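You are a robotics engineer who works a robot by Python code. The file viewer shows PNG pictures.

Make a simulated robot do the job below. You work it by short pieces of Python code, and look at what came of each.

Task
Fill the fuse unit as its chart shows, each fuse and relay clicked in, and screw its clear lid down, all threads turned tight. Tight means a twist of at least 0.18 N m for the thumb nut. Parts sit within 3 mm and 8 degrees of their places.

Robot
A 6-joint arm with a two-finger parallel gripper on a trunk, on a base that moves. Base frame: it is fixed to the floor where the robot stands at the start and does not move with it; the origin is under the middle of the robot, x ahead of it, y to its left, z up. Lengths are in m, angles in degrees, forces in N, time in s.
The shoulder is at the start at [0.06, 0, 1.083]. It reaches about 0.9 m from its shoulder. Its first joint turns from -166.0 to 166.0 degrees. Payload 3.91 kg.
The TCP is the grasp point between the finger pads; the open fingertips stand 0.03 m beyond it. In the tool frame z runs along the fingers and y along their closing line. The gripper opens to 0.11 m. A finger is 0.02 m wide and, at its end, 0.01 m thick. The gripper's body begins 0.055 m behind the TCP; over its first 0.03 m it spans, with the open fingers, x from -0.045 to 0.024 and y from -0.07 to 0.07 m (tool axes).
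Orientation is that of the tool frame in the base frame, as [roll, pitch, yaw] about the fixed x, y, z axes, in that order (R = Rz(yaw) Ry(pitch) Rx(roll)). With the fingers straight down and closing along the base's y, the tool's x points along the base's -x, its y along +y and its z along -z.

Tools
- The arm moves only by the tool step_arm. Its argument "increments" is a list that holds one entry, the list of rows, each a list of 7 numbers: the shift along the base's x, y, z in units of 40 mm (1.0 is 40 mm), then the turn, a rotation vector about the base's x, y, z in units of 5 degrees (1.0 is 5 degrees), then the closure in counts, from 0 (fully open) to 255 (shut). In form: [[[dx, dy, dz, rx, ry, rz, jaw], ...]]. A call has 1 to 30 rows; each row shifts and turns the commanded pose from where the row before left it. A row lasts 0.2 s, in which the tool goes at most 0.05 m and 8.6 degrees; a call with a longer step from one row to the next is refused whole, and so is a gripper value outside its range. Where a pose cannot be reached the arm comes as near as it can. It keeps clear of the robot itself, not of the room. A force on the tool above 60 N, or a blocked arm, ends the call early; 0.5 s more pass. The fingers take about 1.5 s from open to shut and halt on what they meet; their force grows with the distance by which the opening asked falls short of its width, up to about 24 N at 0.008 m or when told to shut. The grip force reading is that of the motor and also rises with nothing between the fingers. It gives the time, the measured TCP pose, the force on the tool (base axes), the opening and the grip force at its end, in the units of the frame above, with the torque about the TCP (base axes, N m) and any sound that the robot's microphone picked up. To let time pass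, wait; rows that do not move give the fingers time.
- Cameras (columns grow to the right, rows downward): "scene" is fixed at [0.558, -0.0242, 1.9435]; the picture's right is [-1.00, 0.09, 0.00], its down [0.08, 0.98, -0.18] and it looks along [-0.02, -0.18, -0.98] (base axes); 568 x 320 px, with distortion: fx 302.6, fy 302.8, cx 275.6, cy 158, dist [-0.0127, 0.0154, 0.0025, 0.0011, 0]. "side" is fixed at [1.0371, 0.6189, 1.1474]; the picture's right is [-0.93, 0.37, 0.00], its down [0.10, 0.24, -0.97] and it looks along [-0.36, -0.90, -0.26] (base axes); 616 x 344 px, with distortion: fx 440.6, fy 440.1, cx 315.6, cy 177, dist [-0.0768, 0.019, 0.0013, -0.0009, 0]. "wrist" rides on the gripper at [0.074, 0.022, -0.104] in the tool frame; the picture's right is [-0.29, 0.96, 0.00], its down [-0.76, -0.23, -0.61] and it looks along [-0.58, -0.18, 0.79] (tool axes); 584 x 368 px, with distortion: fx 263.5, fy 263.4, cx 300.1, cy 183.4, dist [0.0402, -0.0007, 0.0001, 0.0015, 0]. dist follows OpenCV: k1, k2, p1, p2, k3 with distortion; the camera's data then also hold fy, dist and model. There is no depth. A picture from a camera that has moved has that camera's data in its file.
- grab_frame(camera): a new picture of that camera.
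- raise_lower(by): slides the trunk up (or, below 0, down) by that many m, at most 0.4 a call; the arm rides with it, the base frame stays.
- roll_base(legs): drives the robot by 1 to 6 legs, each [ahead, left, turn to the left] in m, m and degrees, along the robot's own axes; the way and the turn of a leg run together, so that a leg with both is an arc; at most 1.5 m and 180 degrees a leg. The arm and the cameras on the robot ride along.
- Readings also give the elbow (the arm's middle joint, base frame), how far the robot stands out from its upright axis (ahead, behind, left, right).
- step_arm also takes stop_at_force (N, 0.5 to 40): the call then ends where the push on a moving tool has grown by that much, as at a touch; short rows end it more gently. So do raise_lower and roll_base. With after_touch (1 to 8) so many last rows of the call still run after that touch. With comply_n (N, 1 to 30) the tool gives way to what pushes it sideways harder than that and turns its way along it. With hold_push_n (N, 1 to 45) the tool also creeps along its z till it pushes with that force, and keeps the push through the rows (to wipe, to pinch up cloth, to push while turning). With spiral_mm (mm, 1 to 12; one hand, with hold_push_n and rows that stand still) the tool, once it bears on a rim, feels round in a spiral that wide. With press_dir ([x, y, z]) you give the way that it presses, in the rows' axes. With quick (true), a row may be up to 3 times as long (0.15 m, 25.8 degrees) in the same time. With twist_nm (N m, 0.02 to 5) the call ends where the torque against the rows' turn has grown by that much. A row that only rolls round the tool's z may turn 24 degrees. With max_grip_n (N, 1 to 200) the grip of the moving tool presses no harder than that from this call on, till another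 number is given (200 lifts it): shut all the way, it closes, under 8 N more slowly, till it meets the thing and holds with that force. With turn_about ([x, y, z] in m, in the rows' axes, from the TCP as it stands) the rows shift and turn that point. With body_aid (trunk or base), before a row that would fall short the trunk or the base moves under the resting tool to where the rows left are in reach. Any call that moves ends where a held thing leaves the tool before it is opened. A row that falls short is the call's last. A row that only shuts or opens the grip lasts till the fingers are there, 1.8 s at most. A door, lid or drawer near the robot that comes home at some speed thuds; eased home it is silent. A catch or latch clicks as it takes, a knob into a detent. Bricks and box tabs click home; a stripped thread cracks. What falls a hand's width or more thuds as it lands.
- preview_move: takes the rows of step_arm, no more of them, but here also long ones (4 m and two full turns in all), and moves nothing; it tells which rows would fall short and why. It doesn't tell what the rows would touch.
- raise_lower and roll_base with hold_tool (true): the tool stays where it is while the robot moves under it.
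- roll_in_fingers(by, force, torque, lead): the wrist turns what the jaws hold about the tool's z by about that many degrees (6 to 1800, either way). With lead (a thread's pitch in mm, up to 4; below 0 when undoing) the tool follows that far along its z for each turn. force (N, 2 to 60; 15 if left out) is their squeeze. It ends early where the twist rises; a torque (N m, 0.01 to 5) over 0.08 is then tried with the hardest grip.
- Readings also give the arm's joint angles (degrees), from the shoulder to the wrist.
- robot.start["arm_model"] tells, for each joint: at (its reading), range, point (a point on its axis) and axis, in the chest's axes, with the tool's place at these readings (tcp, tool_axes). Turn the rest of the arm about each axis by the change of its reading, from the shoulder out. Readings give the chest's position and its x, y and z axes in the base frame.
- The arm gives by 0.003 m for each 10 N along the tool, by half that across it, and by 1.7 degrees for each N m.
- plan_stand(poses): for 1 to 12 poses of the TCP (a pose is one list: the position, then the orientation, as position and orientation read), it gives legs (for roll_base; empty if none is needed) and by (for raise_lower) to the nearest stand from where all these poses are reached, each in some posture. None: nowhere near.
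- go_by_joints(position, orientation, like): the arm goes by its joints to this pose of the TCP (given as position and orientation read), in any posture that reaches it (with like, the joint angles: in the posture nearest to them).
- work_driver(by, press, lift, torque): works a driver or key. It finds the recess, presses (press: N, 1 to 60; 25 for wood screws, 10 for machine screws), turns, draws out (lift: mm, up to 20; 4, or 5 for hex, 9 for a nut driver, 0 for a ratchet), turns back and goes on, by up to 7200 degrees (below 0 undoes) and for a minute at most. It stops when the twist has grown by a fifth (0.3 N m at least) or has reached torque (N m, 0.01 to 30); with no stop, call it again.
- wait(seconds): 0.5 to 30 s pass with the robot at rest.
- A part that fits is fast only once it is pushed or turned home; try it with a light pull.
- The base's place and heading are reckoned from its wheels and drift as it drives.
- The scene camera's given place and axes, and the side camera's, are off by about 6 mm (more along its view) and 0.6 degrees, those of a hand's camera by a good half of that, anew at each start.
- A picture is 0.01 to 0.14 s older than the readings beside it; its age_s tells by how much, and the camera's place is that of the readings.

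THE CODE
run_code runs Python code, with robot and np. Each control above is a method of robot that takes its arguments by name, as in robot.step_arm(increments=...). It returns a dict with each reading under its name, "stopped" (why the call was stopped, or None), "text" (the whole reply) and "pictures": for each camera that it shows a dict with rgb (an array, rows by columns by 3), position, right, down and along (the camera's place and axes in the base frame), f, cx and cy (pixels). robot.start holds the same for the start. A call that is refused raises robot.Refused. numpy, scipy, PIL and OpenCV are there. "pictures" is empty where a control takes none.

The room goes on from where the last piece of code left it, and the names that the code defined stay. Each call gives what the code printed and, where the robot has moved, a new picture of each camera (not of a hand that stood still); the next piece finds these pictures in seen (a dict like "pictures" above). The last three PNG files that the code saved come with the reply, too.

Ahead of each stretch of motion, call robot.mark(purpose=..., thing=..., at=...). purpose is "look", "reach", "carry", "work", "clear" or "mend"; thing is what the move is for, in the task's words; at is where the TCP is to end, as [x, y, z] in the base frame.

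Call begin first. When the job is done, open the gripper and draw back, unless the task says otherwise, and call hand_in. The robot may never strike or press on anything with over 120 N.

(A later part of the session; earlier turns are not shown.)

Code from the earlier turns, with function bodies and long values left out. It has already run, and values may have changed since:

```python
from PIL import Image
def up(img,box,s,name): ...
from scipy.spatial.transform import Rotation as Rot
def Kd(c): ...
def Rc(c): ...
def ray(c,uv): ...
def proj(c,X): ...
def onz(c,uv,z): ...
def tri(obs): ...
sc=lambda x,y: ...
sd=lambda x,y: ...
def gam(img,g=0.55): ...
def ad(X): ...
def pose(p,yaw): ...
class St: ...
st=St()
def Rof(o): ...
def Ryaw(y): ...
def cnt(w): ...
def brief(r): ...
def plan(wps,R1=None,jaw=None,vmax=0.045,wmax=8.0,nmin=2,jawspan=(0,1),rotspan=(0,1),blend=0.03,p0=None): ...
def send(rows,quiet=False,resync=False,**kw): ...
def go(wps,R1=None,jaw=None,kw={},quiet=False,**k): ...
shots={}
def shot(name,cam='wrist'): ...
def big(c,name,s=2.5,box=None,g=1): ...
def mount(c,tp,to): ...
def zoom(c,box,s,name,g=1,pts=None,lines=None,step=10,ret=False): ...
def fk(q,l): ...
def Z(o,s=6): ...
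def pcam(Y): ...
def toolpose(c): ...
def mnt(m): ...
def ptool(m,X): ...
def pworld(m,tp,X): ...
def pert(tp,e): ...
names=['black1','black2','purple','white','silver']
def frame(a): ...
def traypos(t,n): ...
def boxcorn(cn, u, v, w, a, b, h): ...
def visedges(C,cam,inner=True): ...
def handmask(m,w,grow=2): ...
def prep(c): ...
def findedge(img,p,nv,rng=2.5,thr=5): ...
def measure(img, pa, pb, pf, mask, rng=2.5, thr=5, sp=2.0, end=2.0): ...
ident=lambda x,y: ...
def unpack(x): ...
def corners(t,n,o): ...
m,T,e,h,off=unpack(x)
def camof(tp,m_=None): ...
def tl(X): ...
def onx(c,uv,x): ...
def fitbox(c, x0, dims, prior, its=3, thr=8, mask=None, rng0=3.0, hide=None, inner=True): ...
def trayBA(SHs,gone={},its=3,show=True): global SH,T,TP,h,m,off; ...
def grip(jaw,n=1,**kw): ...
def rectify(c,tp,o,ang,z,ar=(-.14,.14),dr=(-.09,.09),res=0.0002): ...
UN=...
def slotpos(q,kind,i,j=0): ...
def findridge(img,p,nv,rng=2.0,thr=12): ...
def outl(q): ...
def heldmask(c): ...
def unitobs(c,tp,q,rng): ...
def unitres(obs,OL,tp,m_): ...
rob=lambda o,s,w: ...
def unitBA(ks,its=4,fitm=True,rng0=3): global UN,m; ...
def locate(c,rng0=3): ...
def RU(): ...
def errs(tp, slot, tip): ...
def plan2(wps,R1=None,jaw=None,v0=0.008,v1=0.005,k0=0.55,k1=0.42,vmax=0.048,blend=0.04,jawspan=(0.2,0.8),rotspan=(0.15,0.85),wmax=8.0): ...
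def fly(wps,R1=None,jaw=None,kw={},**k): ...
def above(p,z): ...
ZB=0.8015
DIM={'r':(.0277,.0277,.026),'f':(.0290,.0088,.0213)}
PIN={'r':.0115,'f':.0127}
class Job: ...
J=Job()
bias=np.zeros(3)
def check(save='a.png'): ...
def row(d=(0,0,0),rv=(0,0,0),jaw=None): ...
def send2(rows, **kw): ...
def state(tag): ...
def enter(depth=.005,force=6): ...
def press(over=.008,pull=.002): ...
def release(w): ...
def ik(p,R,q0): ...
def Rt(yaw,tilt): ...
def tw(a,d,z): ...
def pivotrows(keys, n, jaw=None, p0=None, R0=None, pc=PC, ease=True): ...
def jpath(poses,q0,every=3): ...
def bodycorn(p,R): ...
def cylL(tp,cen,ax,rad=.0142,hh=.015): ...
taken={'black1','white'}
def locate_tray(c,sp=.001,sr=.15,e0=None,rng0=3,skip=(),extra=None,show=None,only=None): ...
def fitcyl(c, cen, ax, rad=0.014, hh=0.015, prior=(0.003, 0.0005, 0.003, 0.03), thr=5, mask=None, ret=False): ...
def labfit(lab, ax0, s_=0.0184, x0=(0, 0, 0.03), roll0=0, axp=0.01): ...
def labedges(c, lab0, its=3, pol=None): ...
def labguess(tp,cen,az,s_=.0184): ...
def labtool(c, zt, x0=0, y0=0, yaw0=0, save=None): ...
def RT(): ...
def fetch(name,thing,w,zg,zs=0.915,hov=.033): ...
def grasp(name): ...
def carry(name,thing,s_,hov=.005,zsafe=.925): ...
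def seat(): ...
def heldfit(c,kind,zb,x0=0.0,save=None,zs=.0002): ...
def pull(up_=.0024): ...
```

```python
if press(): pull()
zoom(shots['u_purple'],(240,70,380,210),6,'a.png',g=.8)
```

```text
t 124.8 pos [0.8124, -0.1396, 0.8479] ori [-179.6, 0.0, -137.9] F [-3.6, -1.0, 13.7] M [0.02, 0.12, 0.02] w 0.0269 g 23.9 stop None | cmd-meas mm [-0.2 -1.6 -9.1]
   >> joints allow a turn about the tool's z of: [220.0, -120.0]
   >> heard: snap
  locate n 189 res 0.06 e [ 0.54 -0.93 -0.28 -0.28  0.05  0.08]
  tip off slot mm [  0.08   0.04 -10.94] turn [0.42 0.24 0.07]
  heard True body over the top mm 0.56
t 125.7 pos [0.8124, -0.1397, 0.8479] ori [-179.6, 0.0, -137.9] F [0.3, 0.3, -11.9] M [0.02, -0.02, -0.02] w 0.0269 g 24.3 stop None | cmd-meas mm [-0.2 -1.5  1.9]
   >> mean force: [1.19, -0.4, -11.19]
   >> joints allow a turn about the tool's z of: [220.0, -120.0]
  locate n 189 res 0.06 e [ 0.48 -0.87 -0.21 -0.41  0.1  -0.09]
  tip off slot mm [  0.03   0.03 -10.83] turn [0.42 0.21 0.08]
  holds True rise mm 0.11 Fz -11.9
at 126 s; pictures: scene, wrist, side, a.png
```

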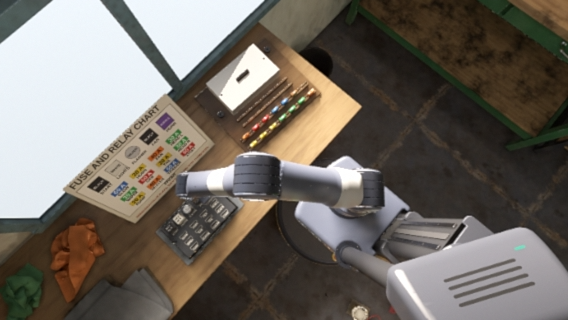

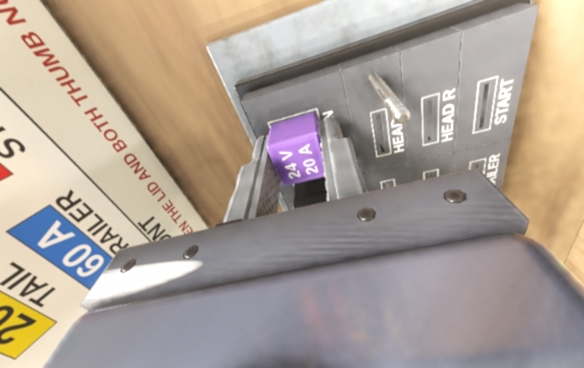

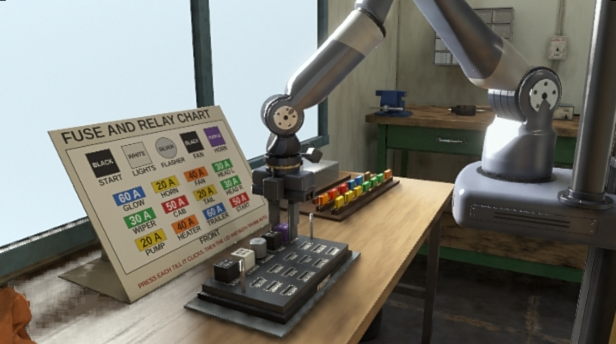

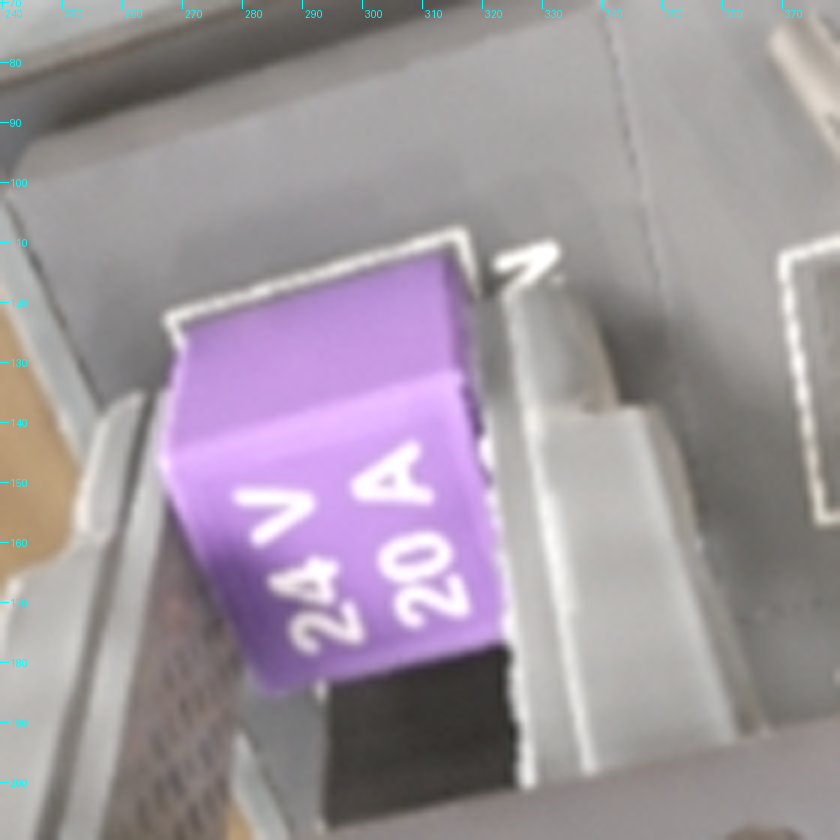

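```python
def pull(f=4.):
    tot=(J.F+f)/2150.;l0=J.loc[2]
    r=send2([row((0,0,tot/2))]*2+[row()]*2);state('u_')
    ok=abs(J.loc[2]-l0)<.0007;print('  holds',ok,'rise mm',round((J.loc[2]-l0)*1e3,2),'Fz',r['wrist_force'][2]);return ok
def seat():
    if np.abs(J.loc[:2]).max()>.004 or not .001<J.loc[2]<.009: print('HOVER OFF');return False
    enter()
    if J.loc[2]>-.002: print('NOT ENTERED');return False
    if not press(): print('NO CLICK');return False
    return pull()
def carry(name,thing,s_,hov=.005,zsafe=.93):
    J.name,J.thing,J.s,J.kind=name,thing,s_,s_[0];J.slot=slotpos(UN,*s_)
    c=shots['g_'+name];J.zb=c['pose'][0][2]-ZB+.0004
    J.x,J.tip=heldfit(c,J.kind,J.zb,save='b.png')
    goal=J.slot-RU().apply(J.tip)+[0,0,hov]
    robot.mark(purpose='carry',thing=thing,at=goal.tolist())
    if s_[2]==3: zsafe+=.008
    fly([above(st.p,zsafe),above(goal+bias,zsafe),goal+bias],RU(),blend=(0.035,0.027),k1=.3)
    check()
bias=np.array([-.0006,-.0006,0])
release(.044)
if fetch('blue1','blue 60 A fuse',.026,.8377,zs=.92,hov=.028):
    w=grasp('blue1')
    if .005<w<.0105: carry('blue1','blue 60 A fuse',('f',0,0))
```

```text
t 127.2 pos [0.8127, -0.1394, 0.8483] ori [-179.6, 0.0, -137.9] F [0.1, -0.5, 0.2] M [-0.01, 0.03, -0.02] w 0.0439 g 0.0 stop None | cmd-meas mm [-0.5 -1.8  1.5]
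   >> mean force: [-0.49, -0.33, -0.32]
   >> joints allow a turn about the tool's z of: [220.0, -120.0]
t 131.3 pos [0.5273, -0.4276, 0.8673] ori [-179.7, -0.1, -141.9] F [0.0, -0.9, -0.6] M [0.0, 0.0, 0.0] w 0.0255 g 0.0 stop None | cmd-meas mm [-0.2 -2.6 -1.6]
   >> joints allow a turn about the tool's z of: [270.0, -70.0]
  tray locate n 345 res 0.24 e [ 0.03 -0.02 -0.46 -0.75  0.46  1.01]
  part vs tray model mm [0.52 0.3  0.05] yaw 0.2 n 79
t 133.3 pos [0.5286, -0.4319, 0.8394] ori [-180.0, -0.2, -142.3] F [0.2, 0.0, -0.2] M [0.01, 0.0, 0.0] w 0.0079 g 24.0 stop None | cmd-meas mm [-1.9 -1.2 -3.4]
   >> mean force: [-0.44, 0.22, -0.01]
   >> joints allow a turn about the tool's z of: [270.0, -70.0]
  tray locate n 301 res 0.22 e [-0.84  0.39 -0.91  0.55  1.21  0.32]
  held [-0.28  0.11 15.6   0.05 -2.14 -0.52] tip [-0.34  0.12 49.6 ] n 18
t 138.2 pos [0.9049, 0.0083, 0.8683] ori [-179.9, -0.1, -137.7] F [-0.3, 0.0, 0.2] M [-0.01, -0.02, 0.0] w 0.0079 g 24.4 stop None | cmd-meas mm [-0.6 -0.8 -2.3]
   >> joints allow a turn about the tool's z of: [200.0, -130.0]
  locate n 265 res 0.04 e [ 0.33 -0.06  0.65  0.55 -0.66 -0.02]
  held [-0.25  0.11 15.61  0.04 -2.38 -0.47] tip [-0.32  0.12 49.61] n 16
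  tip off slot mm [ 0.3  -0.47  7.52] turn [ 0.13  0.1  -0.15]
at 138 s; pictures: scene, wrist, side, c.png, b.png, a.png
```

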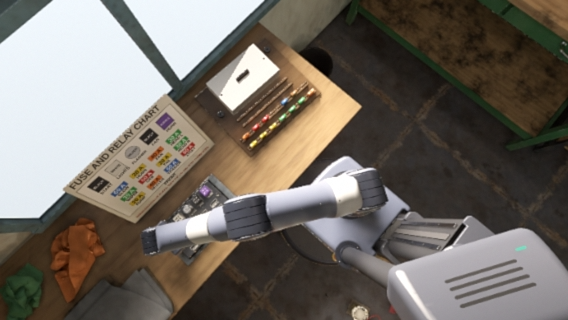

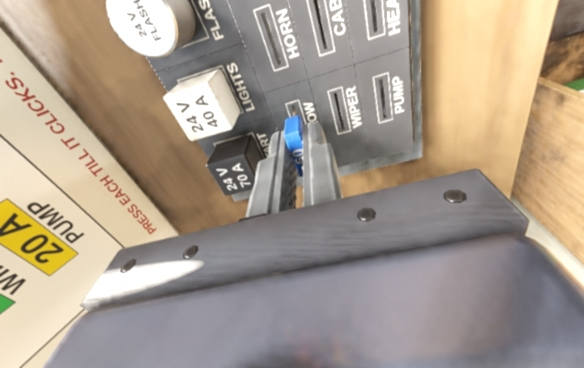

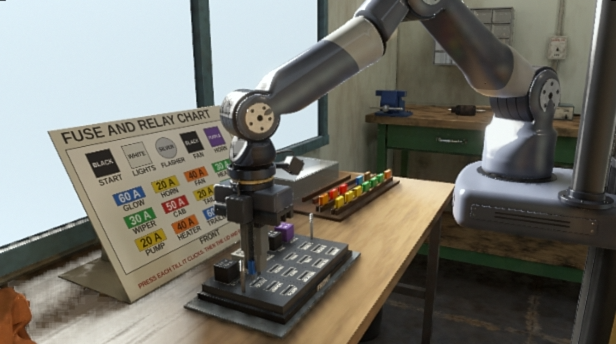

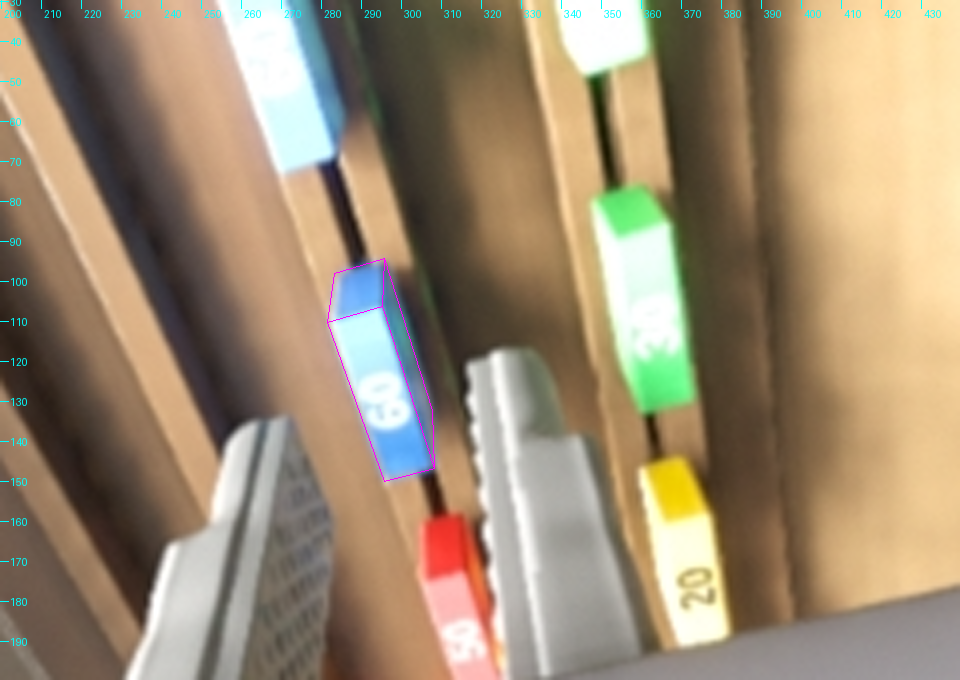

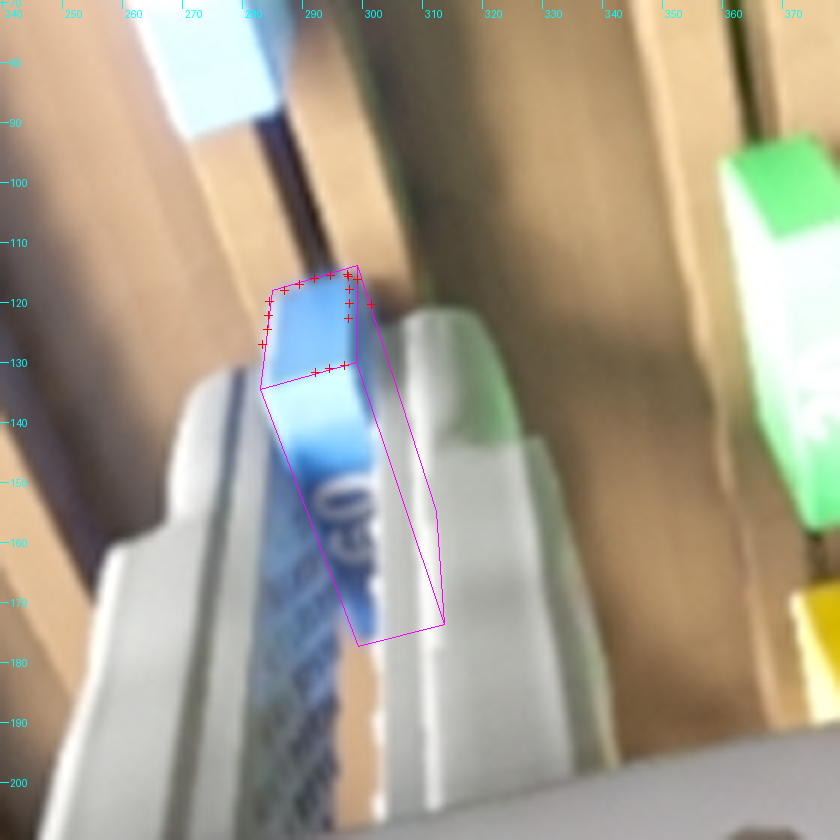

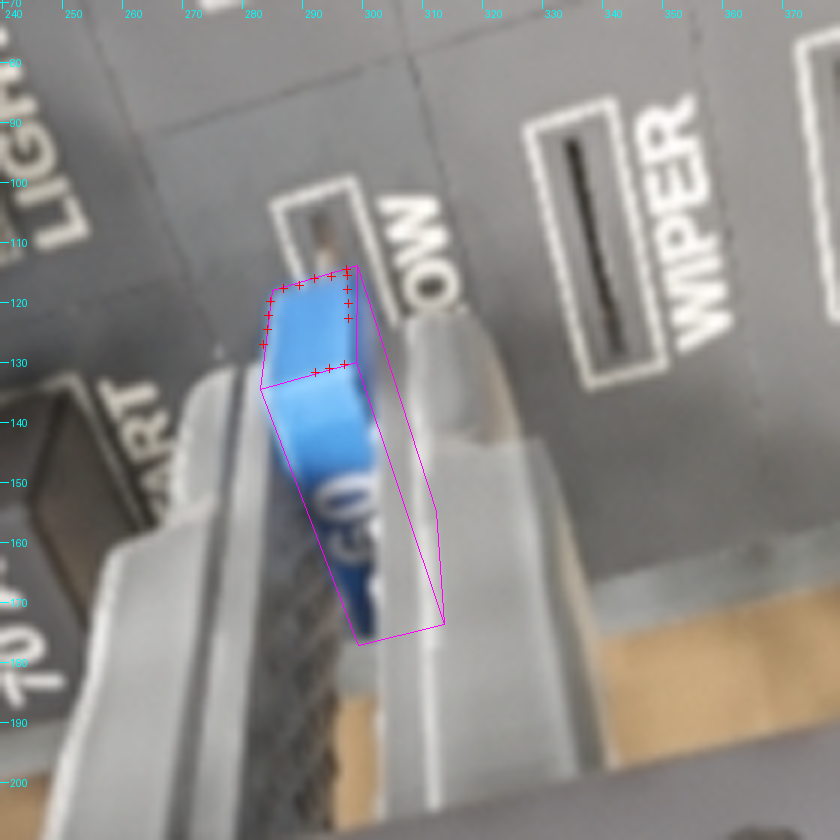

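```python
print('seated',seat())
k=[q for q in ('u_','p_','e_') if q+J.name in shots][0]
zoom(shots[k+J.name],(240,70,380,210),6,'a.png',g=.8)
```

```text
t 140.0 pos [0.9069, 0.0081, 0.8564] ori [-180.0, -0.1, -137.7] F [-0.8, 0.7, 3.2] M [0.03, 0.07, 0.0] w 0.0079 g 24.3 stop None | cmd-meas mm [-2.4 -1.3 -2.9]
   >> joints allow a turn about the tool's z of: [200.0, -130.0]
  locate n 270 res 0.03 e [-0.41  0.08  0.67  0.81 -0.63  0.04]
  tip off slot mm [ 0.34 -0.03 -4.1 ] turn [ 0.08  0.02 -0.13]
t 141.4 pos [0.9051, 0.009, 0.8476] ori [-179.8, -0.2, -137.8] F [-2.1, -1.2, 12.5] M [-0.04, 0.09, -0.04] w 0.0079 g 24.1 stop None | cmd-meas mm [-0.6 -2.2 -7.3]
   >> joints allow a turn about the tool's z of: [200.0, -130.0]
   >> heard: snap
  locate n 284 res 0.03 e [ 0.39 -0.23  0.54  0.84 -0.83  0.32]
  tip off slot mm [  0.37  -0.04 -12.49] turn [ 0.25  0.1  -0.05]
  heard True body over the top mm 0.21
t 142.3 pos [0.9051, 0.009, 0.8477] ori [-179.9, -0.2, -137.8] F [1.0, -0.7, -5.1] M [-0.05, -0.02, -0.05] w 0.0079 g 24.1 stop None | cmd-meas mm [-0.6 -2.2  0.2]
   >> mean force: [0.15, -0.71, -4.51]
   >> joints allow a turn about the tool's z of: [200.0, -130.0]
  locate n 284 res 0.03 e [ 0.39 -0.28  0.53  0.78 -0.86  0.58]
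  tip off slot mm [  0.36  -0.06 -12.43] turn [ 0.19  0.04 -0.08]
  holds True rise mm 0.07 Fz -5.1
seated True
at 142 s; pictures: scene, wrist, side, a.png
```

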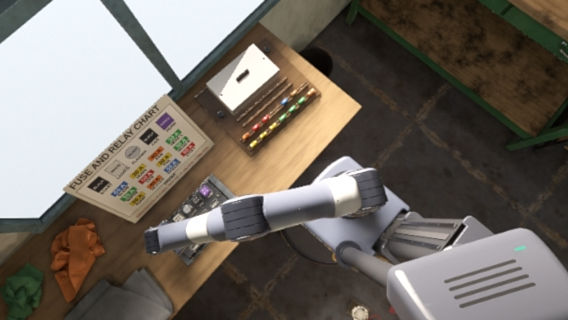

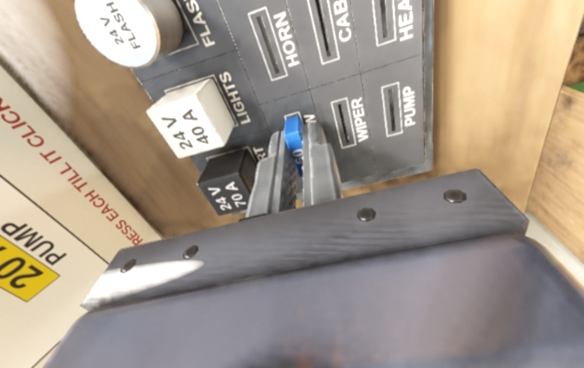

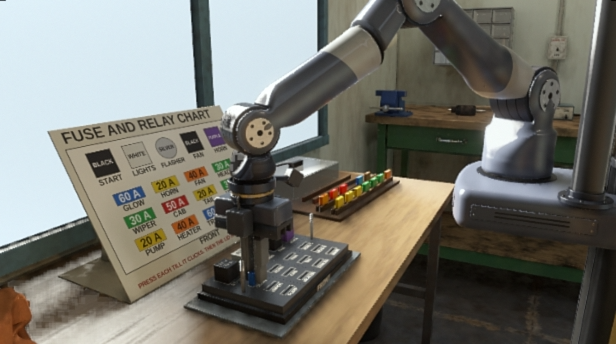

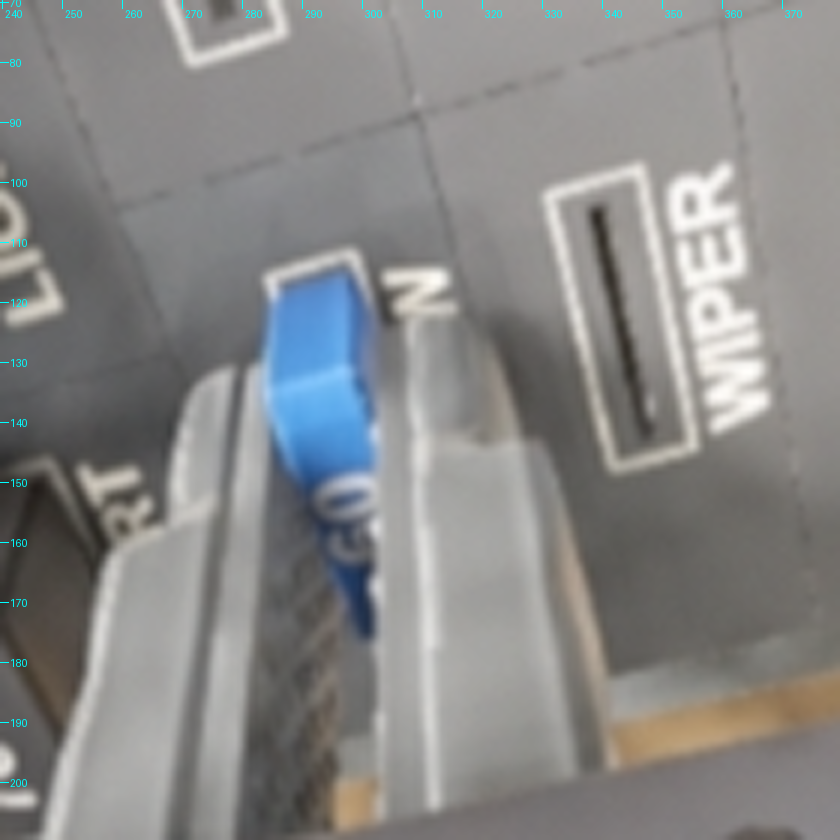

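```python
_brief=brief
def brief(r):
    ex=[l for l in r['text'].split('\n') if l.startswith(('heard','stopped'))]
    print('t',r['time_s'],'F',r['wrist_force'],'w',r['width'],'cmd-meas',np.round((st.p-r['position'])*1e3,1),*[l[:40] for l in ex])
TH={'blu':'blue 60 A fuse','gre':'green 30 A fuse','yel':'yellow 20 A fuse','red':'red 50 A fuse','ora':'orange 40 A fuse'}
def sheet(nm):
    ims=[zoom(shots[k+nm],(230,60,390,210),3,'',ret=True) for k in('a_','h_','u_','p_','e_') if k+nm in shots][:3]
    o=Image.new('RGB',(480*3,450))
    for i,im in enumerate(ims): o.paste(im,(480*i,0))
    return o
def cycle(name,s_):
    print('=====',name,s_);thing=TH[name[:3]]
    release(.017)
    if not fetch(name,thing,.026,.8377,zs=.92,hov=.028): print('NOT FOUND');return False
    w=grasp(name)
    if not .006<w<.0095: print('BAD GRIP');return False
    carry(name,thing,s_)
    return seat()
def run(lst):
    out=[]
    for name,s_ in lst:
        ok=cycle(name,s_);out.append(sheet(name));print('RESULT',name,ok)
        if not ok: break
    o=Image.new('RGB',(1440,450*len(out)))
    for i,im in enumerate(out): o.paste(im,(0,450*i))
    o.save('sheet.png')
run([('green1',('f',1,0)),('yel1',('f',2,0))])
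```

```text
===== green1 ('f', 1, 0)
t 143.9 F [0.3, 1.3, -0.3] w 0.0167 cmd-meas [-0.8 -2.5  0.1]
t 148.6 F [-0.3, 0.5, 0.4] w 0.0261 cmd-meas [-1.3 -1.  -3.8]
  tray locate n 314 res 0.22 e [-1.59  0.68 -0.31 -5.52 -3.13  0.43]
  part vs tray model mm [0.54 0.36 0.02] yaw -0.4 n 77
t 150.7 F [-0.1, -0.7, -0.4] w 0.0078 cmd-meas [-0.2 -1.8 -2.8]
  tray locate n 261 res 0.19 e [-0.89  0.28 -0.26 -6.18 -4.93 -0.34]
  held [-1.5   0.12 13.79  0.02 -2.28 -0.21] tip [-1.56  0.12 47.79] n 12
t 156.0 F [-0.1, -0.1, -0.2] w 0.0078 cmd-meas [-0.  -0.6 -1.6]
  locate n 234 res 0.03 e [-0.1  -0.48  0.3   0.16 -0.12 -0.06]
  held [-1.52  0.12 13.8   0.   -1.19 -0.12] tip [-1.55  0.12 47.8 ] n 14
  tip off slot mm [-1.   -0.07  6.92] turn [ 0.42  0.02 -0.36]
t 157.8 F [-0.3, -0.5, 1.8] w 0.0078 cmd-meas [-0.4 -0.6 -4. ]
  locate n 245 res 0.02 e [ 0.3  -0.52  0.22 -0.17 -0.25  0.96]
  tip off slot mm [ 0.8  -0.11 -3.19] turn [-0.08 -0.03 -0.27]
t 159.1 F [-3.1, -2.6, 11.2] w 0.0078 cmd-meas [-0.8 -1.  -6.8] heard: snap
  locate n 257 res 0.02 e [-0.67 -0.16  0.47  0.24 -0.15  1.05]
  tip off slot mm [  0.65  -0.07 -12.63] turn [ 0.15  0.04 -0.08]
  heard True body over the top mm 0.07
t 160.0 F [-0.7, -0.1, -5.8] w 0.0078 cmd-meas [-0.8 -1.   0.1]
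  locate n 257 res 0.02 e [-0.65 -0.23  0.48  0.15 -0.15  0.52]
  tip off slot mm [  0.63  -0.1  -12.54] turn [ 0.1  -0.03 -0.11]
  holds True rise mm 0.08 Fz -5.8
RESULT green1 True
===== yel1 ('f', 2, 0)
t 161.0 F [0.2, 0.2, 0.1] w 0.0169 cmd-meas [-0.6 -2.3 -0.9]
t 164.6 F [-0.6, -0.5, -0.3] w 0.0259 cmd-meas [-0.6 -2.1 -3.1]
  tray locate n 347 res 0.25 e [-0.06  0.46 -0.55 -7.21 -6.03 -0.25]
  part vs tray model mm [0.69 0.16 0.01] yaw 0.0 n 80
t 166.6 F [-0.3, 0.2, -0.4] w 0.0081 cmd-meas [-0.  -1.5 -1.8]
  tray locate n 324 res 0.26 e [ 0.03  0.59 -0.73 -7.52 -7.39  0.52]
  held [-0.61  0.11 14.49  0.04 -1.94 -0.45] tip [-0.67  0.12 48.49] n 18
t 170.7 F [-0.7, 1.2, -0.3] w 0.0081 cmd-meas [ 0.2 -1.4 -2.7]
  locate n 205 res 0.03 e [ 0.08  0.39  0.3  -0.51 -0.09  1.04]
  held [-0.7   0.11 14.5   0.04 -1.92 -0.41] tip [-0.75  0.12 48.5 ] n 17
  tip off slot mm [-0.09 -1.11  7.96] turn [ 0.37  0.05 -0.15]
t 172.5 F [-0.6, 0.2, -1.2] w 0.0081 cmd-meas [ 0.  -2.4 -6.9] stopped in row 7: the force on the tool 
  locate n 210 res 0.03 e [ 0.07 -0.33 -0.06 -0.78 -0.17  0.71]
  tip off slot mm [-0.11  0.6  -0.97] turn [ 0.36  0.02 -0.14]
NOT ENTERED
RESULT yel1 False
at 172 s; pictures: scene, wrist, side, b.png, a.png, sheet.png
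```

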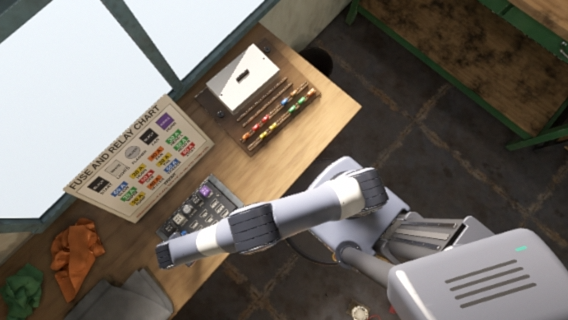

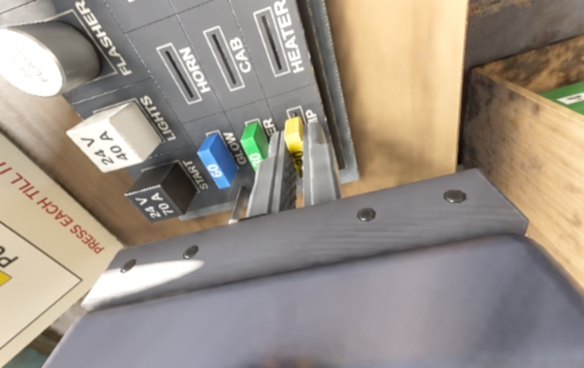

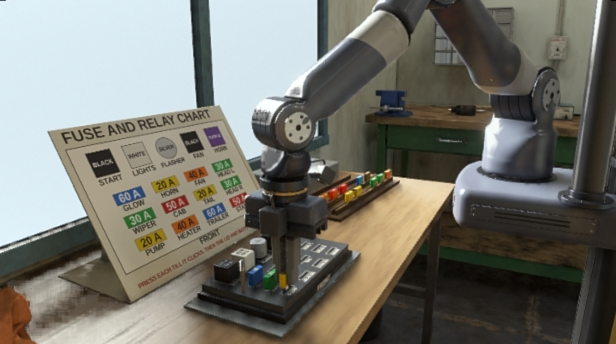

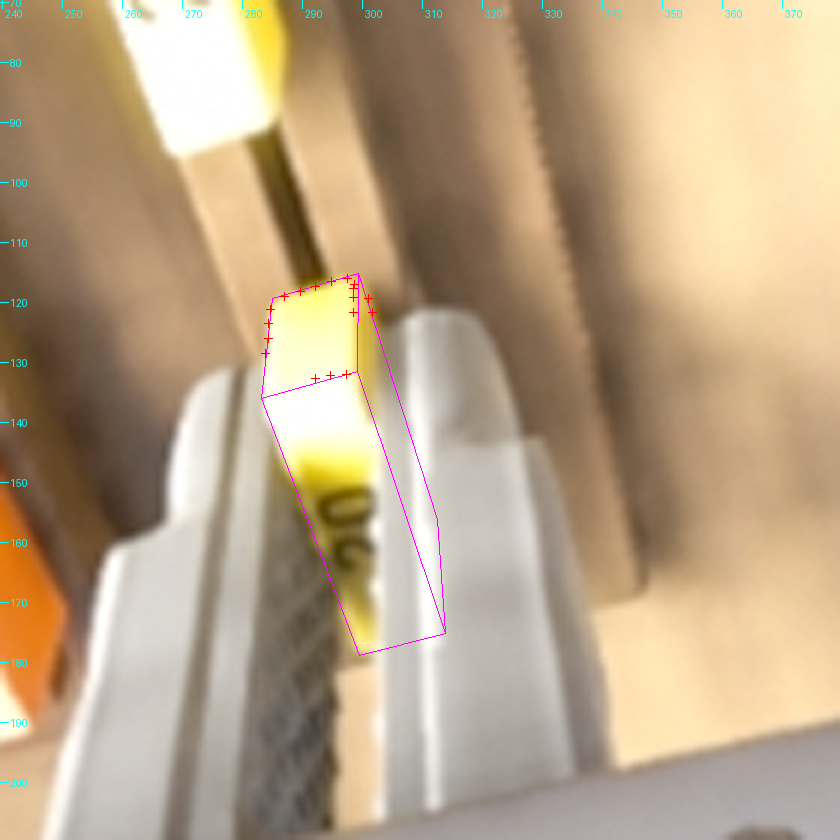

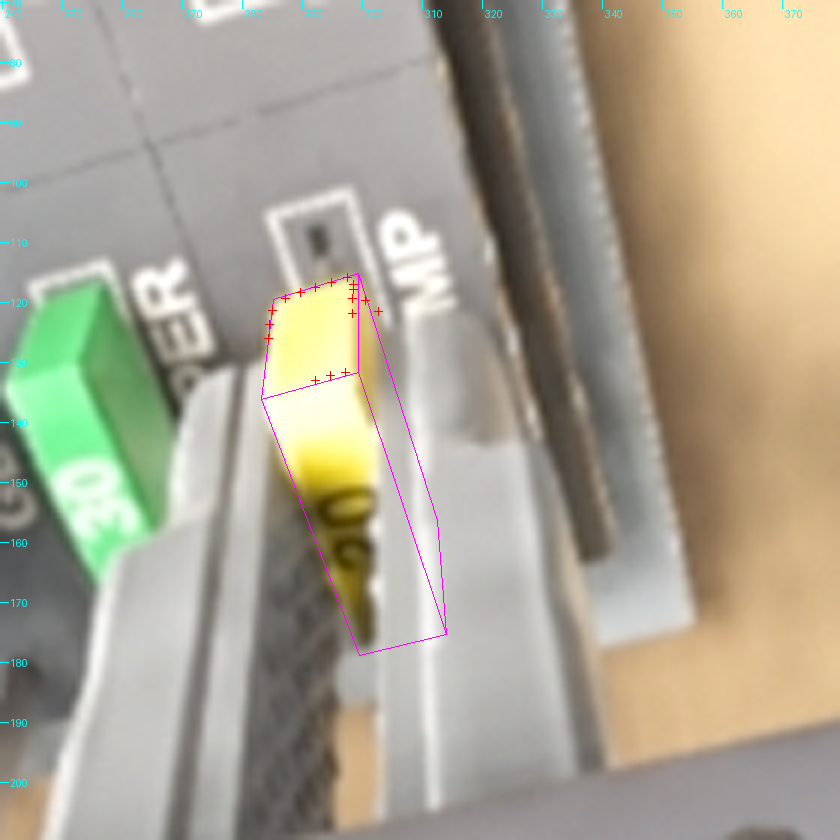

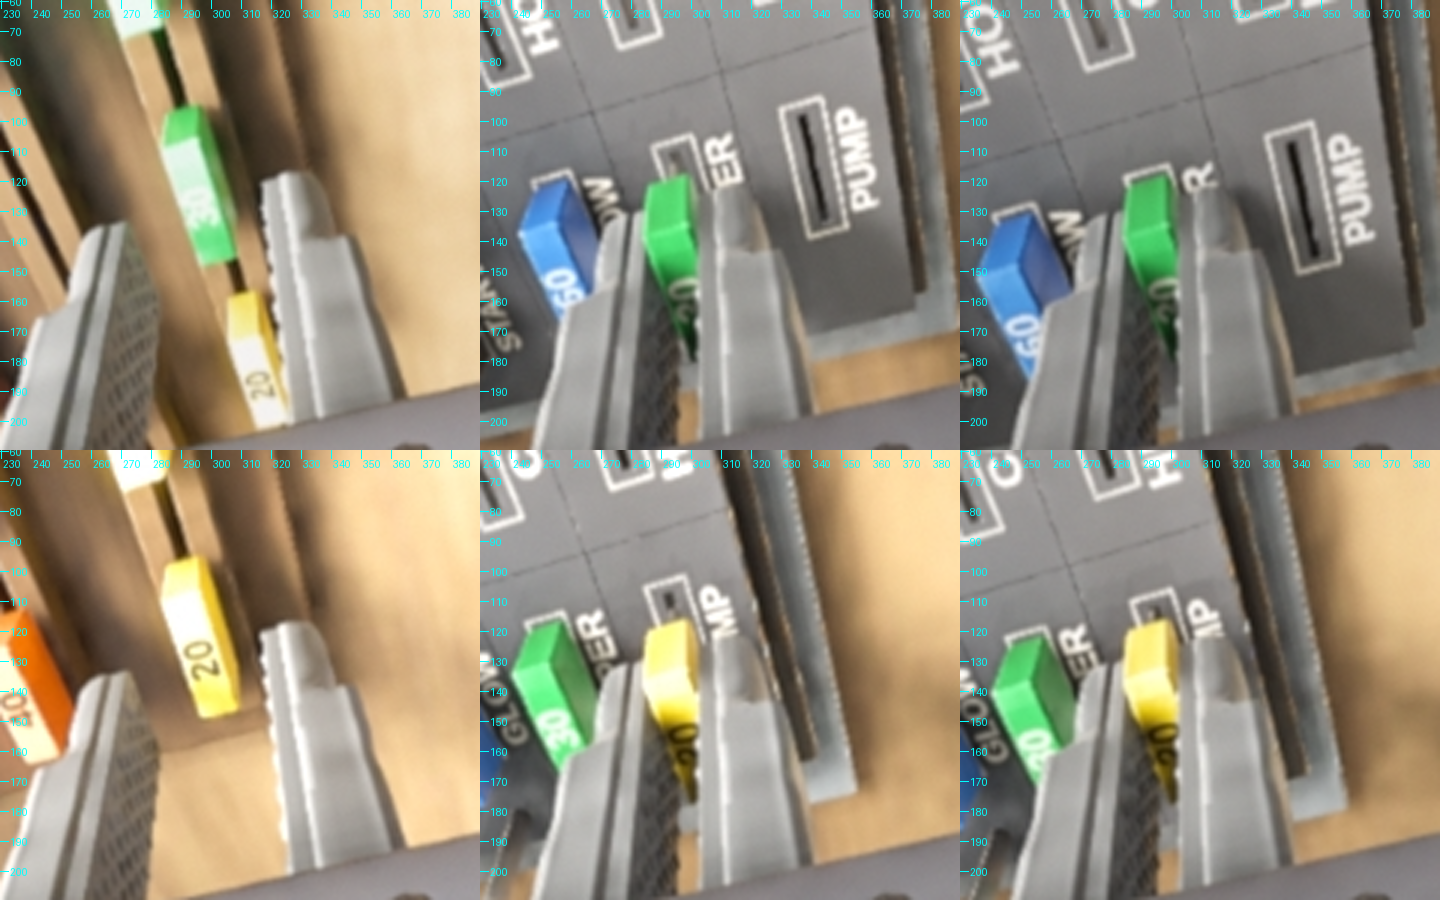

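```python
_hf=heldfit
def heldfit(c,kind,zb,x0=0.0,save=None,zs=.0002):
    x,tip=_hf(c,kind,zb,x0,save,zs)
    if kind=='f': tip[0]+=.00045;tip[1]=.00006
    return x,tip
J.tip[0]+=.00045;J.tip[1]=.00006;J.d,J.loc,J.rv=errs(J.tp,J.slot,J.tip)
def seat():
    if np.abs(J.loc[:2]).max()>.004 or not -.002<J.loc[2]<.010: print('HOVER OFF');return False
    enter()
    if J.loc[2]>-.002: print('NOT ENTERED');return False
    if not press(): print('NO CLICK');return False
    return pull()
print(seat());sheet('yel1').save('sheet.png')
```

```text
t 173.7 F [-0.8, -2.2, 3.7] w 0.0081 cmd-meas [-1.2 -0.2 -0.8]
  locate n 213 res 0.03 e [-0.57  0.2   0.13 -0.95 -0.21 -0.74]
  tip off slot mm [-0.19  0.06 -3.45] turn [-0.03 -0.05 -0.1 ]
t 175.2 F [-3.2, -1.6, 17.3] w 0.0081 cmd-meas [-0.4 -1.  -8.5] heard: snap
  locate n 225 res 0.02 e [-0.1   0.27  0.18 -1.15 -0.29 -0.58]
  tip off slot mm [ -0.15   0.07 -11.93] turn [-0.01  0.07 -0.06]
  heard True body over the top mm 0.77
t 176.1 F [1.9, 0.7, -6.1] w 0.0081 cmd-meas [-0.4 -1.   1.3]
  locate n 225 res 0.02 e [-0.06  0.25  0.21 -1.06 -0.36 -1.24]
  tip off slot mm [ -0.2    0.03 -11.82] turn [-0.03 -0.04 -0.08]
  holds True rise mm 0.11 Fz -6.1
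True
at 176 s; pictures: scene, wrist, side, sheet.png
```

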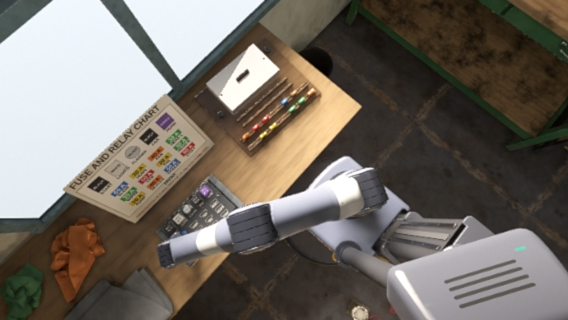

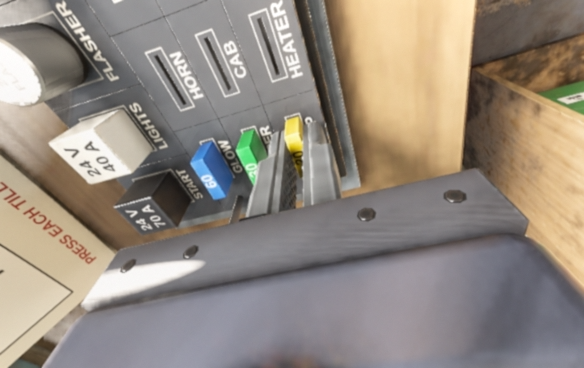

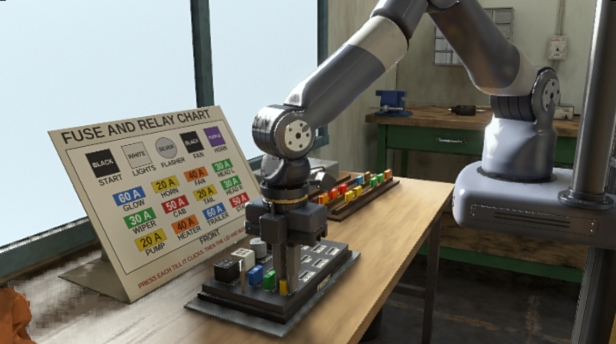

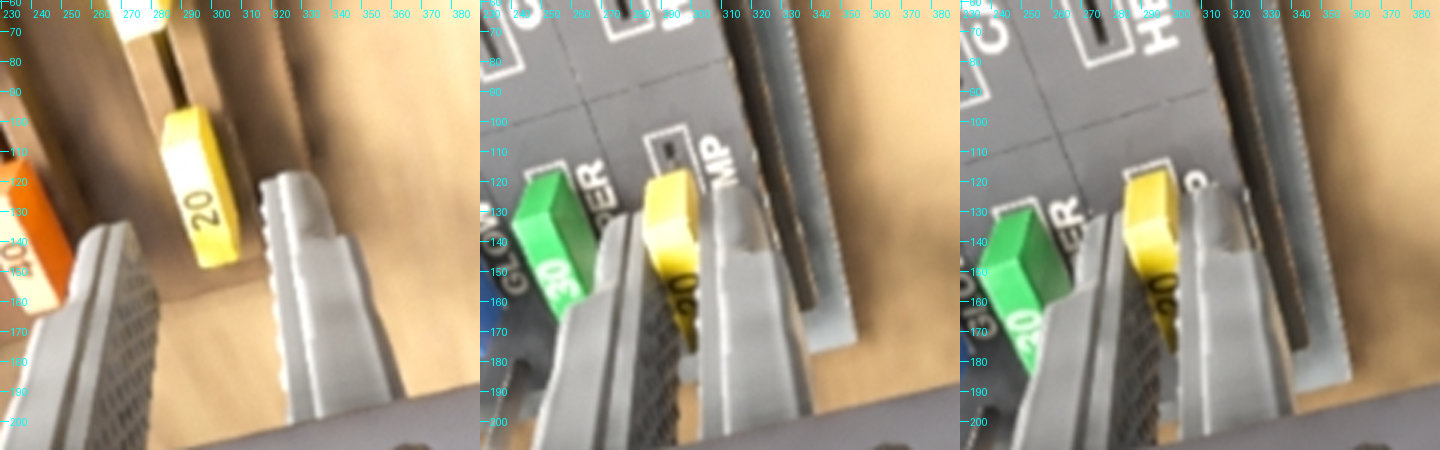

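```python
bias=np.array([-.0005,-.0008,-.0015])
def seat():
    if np.abs(J.loc[:2]).max()>.004 or not -.002<J.loc[2]<.010: print('HOVER OFF');return False
    enter()
    if J.loc[2]>-.002 and J.loc[2]<-.0003 and np.abs(J.loc[:2]).max()<.001: enter()
    if J.loc[2]>-.002: print('NOT ENTERED');return False
    if not press(): print('NO CLICK');return False
    return pull()
run([('yel2',('f',0,1)),('red1',('f',1,1)),('orange1',('f',2,1))])
```

```text
===== yel2 ('f', 0, 1)
t 177.1 F [0.4, 0.0, 0.9] w 0.0168 cmd-meas [-0.8 -1.6  0.8]
t 181.1 F [-0.4, -0.3, -1.2] w 0.025 cmd-meas [-1.3 -1.1 -0.5]
  tray locate n 348 res 0.27 e [-0.77  0.45 -0.57 -7.09 -6.41 -0.57]
  part vs tray model mm [0.64 0.19 0.05] yaw 0.1 n 81
t 183.0 F [0.1, -0.6, -1.1] w 0.0081 cmd-meas [ 0.1  0.4 -1.2]
  tray locate n 318 res 0.24 e [-0.66  0.55 -1.03 -7.26 -5.27 -0.8 ]
  held [ 0.35  0.12 14.87 -0.    0.03  0.01] tip [ 0.35  0.12 48.87] n 7
t 187.0 F [0.2, -0.4, 0.4] w 0.0081 cmd-meas [-0.4  0.7  0.2]
  locate n 267 res 0.03 e [ 1.38  0.26  0.06 -0.55  0.57  0.24]
  held [-2.31  0.13 14.88 -0.05 -1.03  0.34] tip [-2.34  0.12 48.88] n 14
  tip off slot mm [2.71 0.53 3.41] turn [ 0.49 -0.21 -0.15]
t 188.3 F [2.8, -0.9, 3.5] w 0.0081 cmd-meas [ 1.4 -0.5 -1.1]
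  locate n 274 res 0.03 e [ 1.04 -0.31  0.09 -1.04  0.56  1.28]
  tip off slot mm [-0.69 -0.09 -3.79] turn [ 0.15  0.57 -0.08]
t 189.9 F [-2.5, -4.3, 18.3] w 0.0081 cmd-meas [-0.4 -0.5 -9.2] heard: snap
  locate n 286 res 0.03 e [ 0.89 -0.14  0.35 -1.57  0.64 -0.07]
  tip off slot mm [ -0.09  -0.03 -12.22] turn [ 0.27  0.25 -0.06]
  heard True body over the top mm 0.48
t 190.8 F [1.7, -3.7, -6.2] w 0.0081 cmd-meas [-0.3 -0.5  1. ]
  locate n 285 res 0.04 e [ 0.88 -0.07  0.38 -1.48  0.6  -0.02]
  tip off slot mm [ -0.09  -0.06 -12.03] turn [ 0.32  0.31 -0.06]
  holds True rise mm 0.2 Fz -6.2
RESULT yel2 True
===== red1 ('f', 1, 1)
t 191.8 F [-0.1, -0.5, 0.9] w 0.0169 cmd-meas [-0.3 -0.9  0.7]
t 195.5 F [0.4, 0.1, -1.0] w 0.0257 cmd-meas [ 1.6 -1.4  0.3]
  tray locate n 264 res 0.43 e [ 0.15  0.57 -0.17 -1.91 -2.65  1.13]
  part vs tray model mm [0.61 0.55 0.03] yaw -0.4 n 76
t 197.4 F [-0.6, -0.2, -0.1] w 0.008 cmd-meas [ 0.9 -1.2  0.2]
  tray locate n 186 res 0.42 e [ 0.37  0.15 -0.36 -2.17 -1.96  2.41]
  held [ 0.59  0.13 15.   -0.06 -1.48  0.18] tip [ 0.54  0.12 49.  ] n 20
t 201.5 F [0.1, 0.5, -0.1] w 0.008 cmd-meas [-1.  -2.6 -0.3]
  locate n 240 res 0.02 e [-0.    0.1   0.25 -0.6   0.15 -0.  ]
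  held [ 0.94  0.12 14.98 -0.01 -2.56 -0.24] tip [ 0.87  0.12 48.98] n 22
  tip off slot mm [ 0.31 -1.3   4.23] turn [ 0.4  -0.06 -0.12]
t 202.8 F [-0.7, 1.4, 3.7] w 0.008 cmd-meas [-0.1 -2.3 -2. ]
  locate n 245 res 0.02 e [ 0.12 -0.72  0.2  -0.9   0.07 -0.66]
  tip off slot mm [-0.52  0.04 -3.92] turn [-0.17 -0.07 -0.1 ]
t 204.2 F [-2.6, -1.6, 20.5] w 0.008 cmd-meas [ 0.3 -2.2 -8.9] heard: snap
  locate n 256 res 0.02 e [ 0.19 -0.31 -0.23 -0.53  0.1   0.24]
  tip off slot mm [ -0.68   0.03 -12.01] turn [ 0.14 -0.08 -0.07]
  heard True body over the top mm 0.69
t 205.1 F [1.2, 0.2, -5.7] w 0.008 cmd-meas [ 0.3 -2.1  2.2]
  locate n 256 res 0.02 e [ 0.35 -0.3  -0.59 -0.33  0.11 -0.56]
  tip off slot mm [ -0.66   0.   -11.76] turn [-0.03 -0.14 -0.07]
  holds True rise mm 0.25 Fz -5.7
RESULT red1 True
===== orange1 ('f', 2, 1)
t 206.1 F [0.0, -0.4, 0.1] w 0.0171 cmd-meas [ 0.4 -0.2  1.3]
t 209.5 F [0.9, -0.3, 0.1] w 0.0259 cmd-meas [ 0.4 -0.6 -0.3]
  tray locate n 78 res 0.21 e [ 0.29  1.45 -0.18 -1.01 -0.86 -0.63]
  part vs tray model mm [0.49 0.3  0.01] yaw -0.4 n 81
t 211.5 F [0.2, -0.2, 0.2] w 0.008 cmd-meas [-1.1 -0.   0.2]
  FEW OBS
  held [-0.73  0.12 14.6   0.   -1.83 -0.17] tip [-0.78  0.12 48.6 ] n 17
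t 215.4 F [0.1, 0.8, 0.1] w 0.008 cmd-meas [ 0.6 -0.7 -1.7]
  locate n 205 res 0.03 e [ 0.4   0.48 -0.25 -0.01  0.15 -0.21]
  held [-0.59  0.11 14.59  0.05 -1.63 -0.42] tip [-0.63  0.12 48.59] n 17
  tip off slot mm [-0.76 -0.44  5.49] turn [ 0.43 -0.05 -0.25]
t 217.1 F [2.0, -1.8, 2.9] w 0.008 cmd-meas [ 1.5 -0.7 -0.7]
  locate n 215 res 0.02 e [ 0.65 -0.03  0.82 -0.09 -0.09  0.13]
  tip off slot mm [-0.36 -0.02 -5.15] turn [ 0.19  0.07 -0.16]
t 218.4 F [-2.5, -2.0, 15.7] w 0.008 cmd-meas [-0.2 -0.8 -8.4] heard: snap
  locate n 227 res 0.02 e [ 0.47  0.06  0.45 -0.65 -0.22  0.46]
  tip off slot mm [ -0.09  -0.03 -12.1 ] turn [ 0.05 -0.13 -0.12]
  heard True body over the top mm 0.6
t 219.3 F [-0.1, -1.7, -6.4] w 0.008 cmd-meas [-0.3 -0.8  0.6]
  locate n 227 res 0.02 e [ 0.44  0.1   0.43 -0.44 -0.17  0.5 ]
  tip off slot mm [ -0.1   -0.04 -12.02] turn [ 0.06 -0.2  -0.13]
  holds True rise mm 0.08 Fz -6.4
RESULT orange1 True
at 219 s; pictures: scene, wrist, side, b.png, a.png, sheet.png
```

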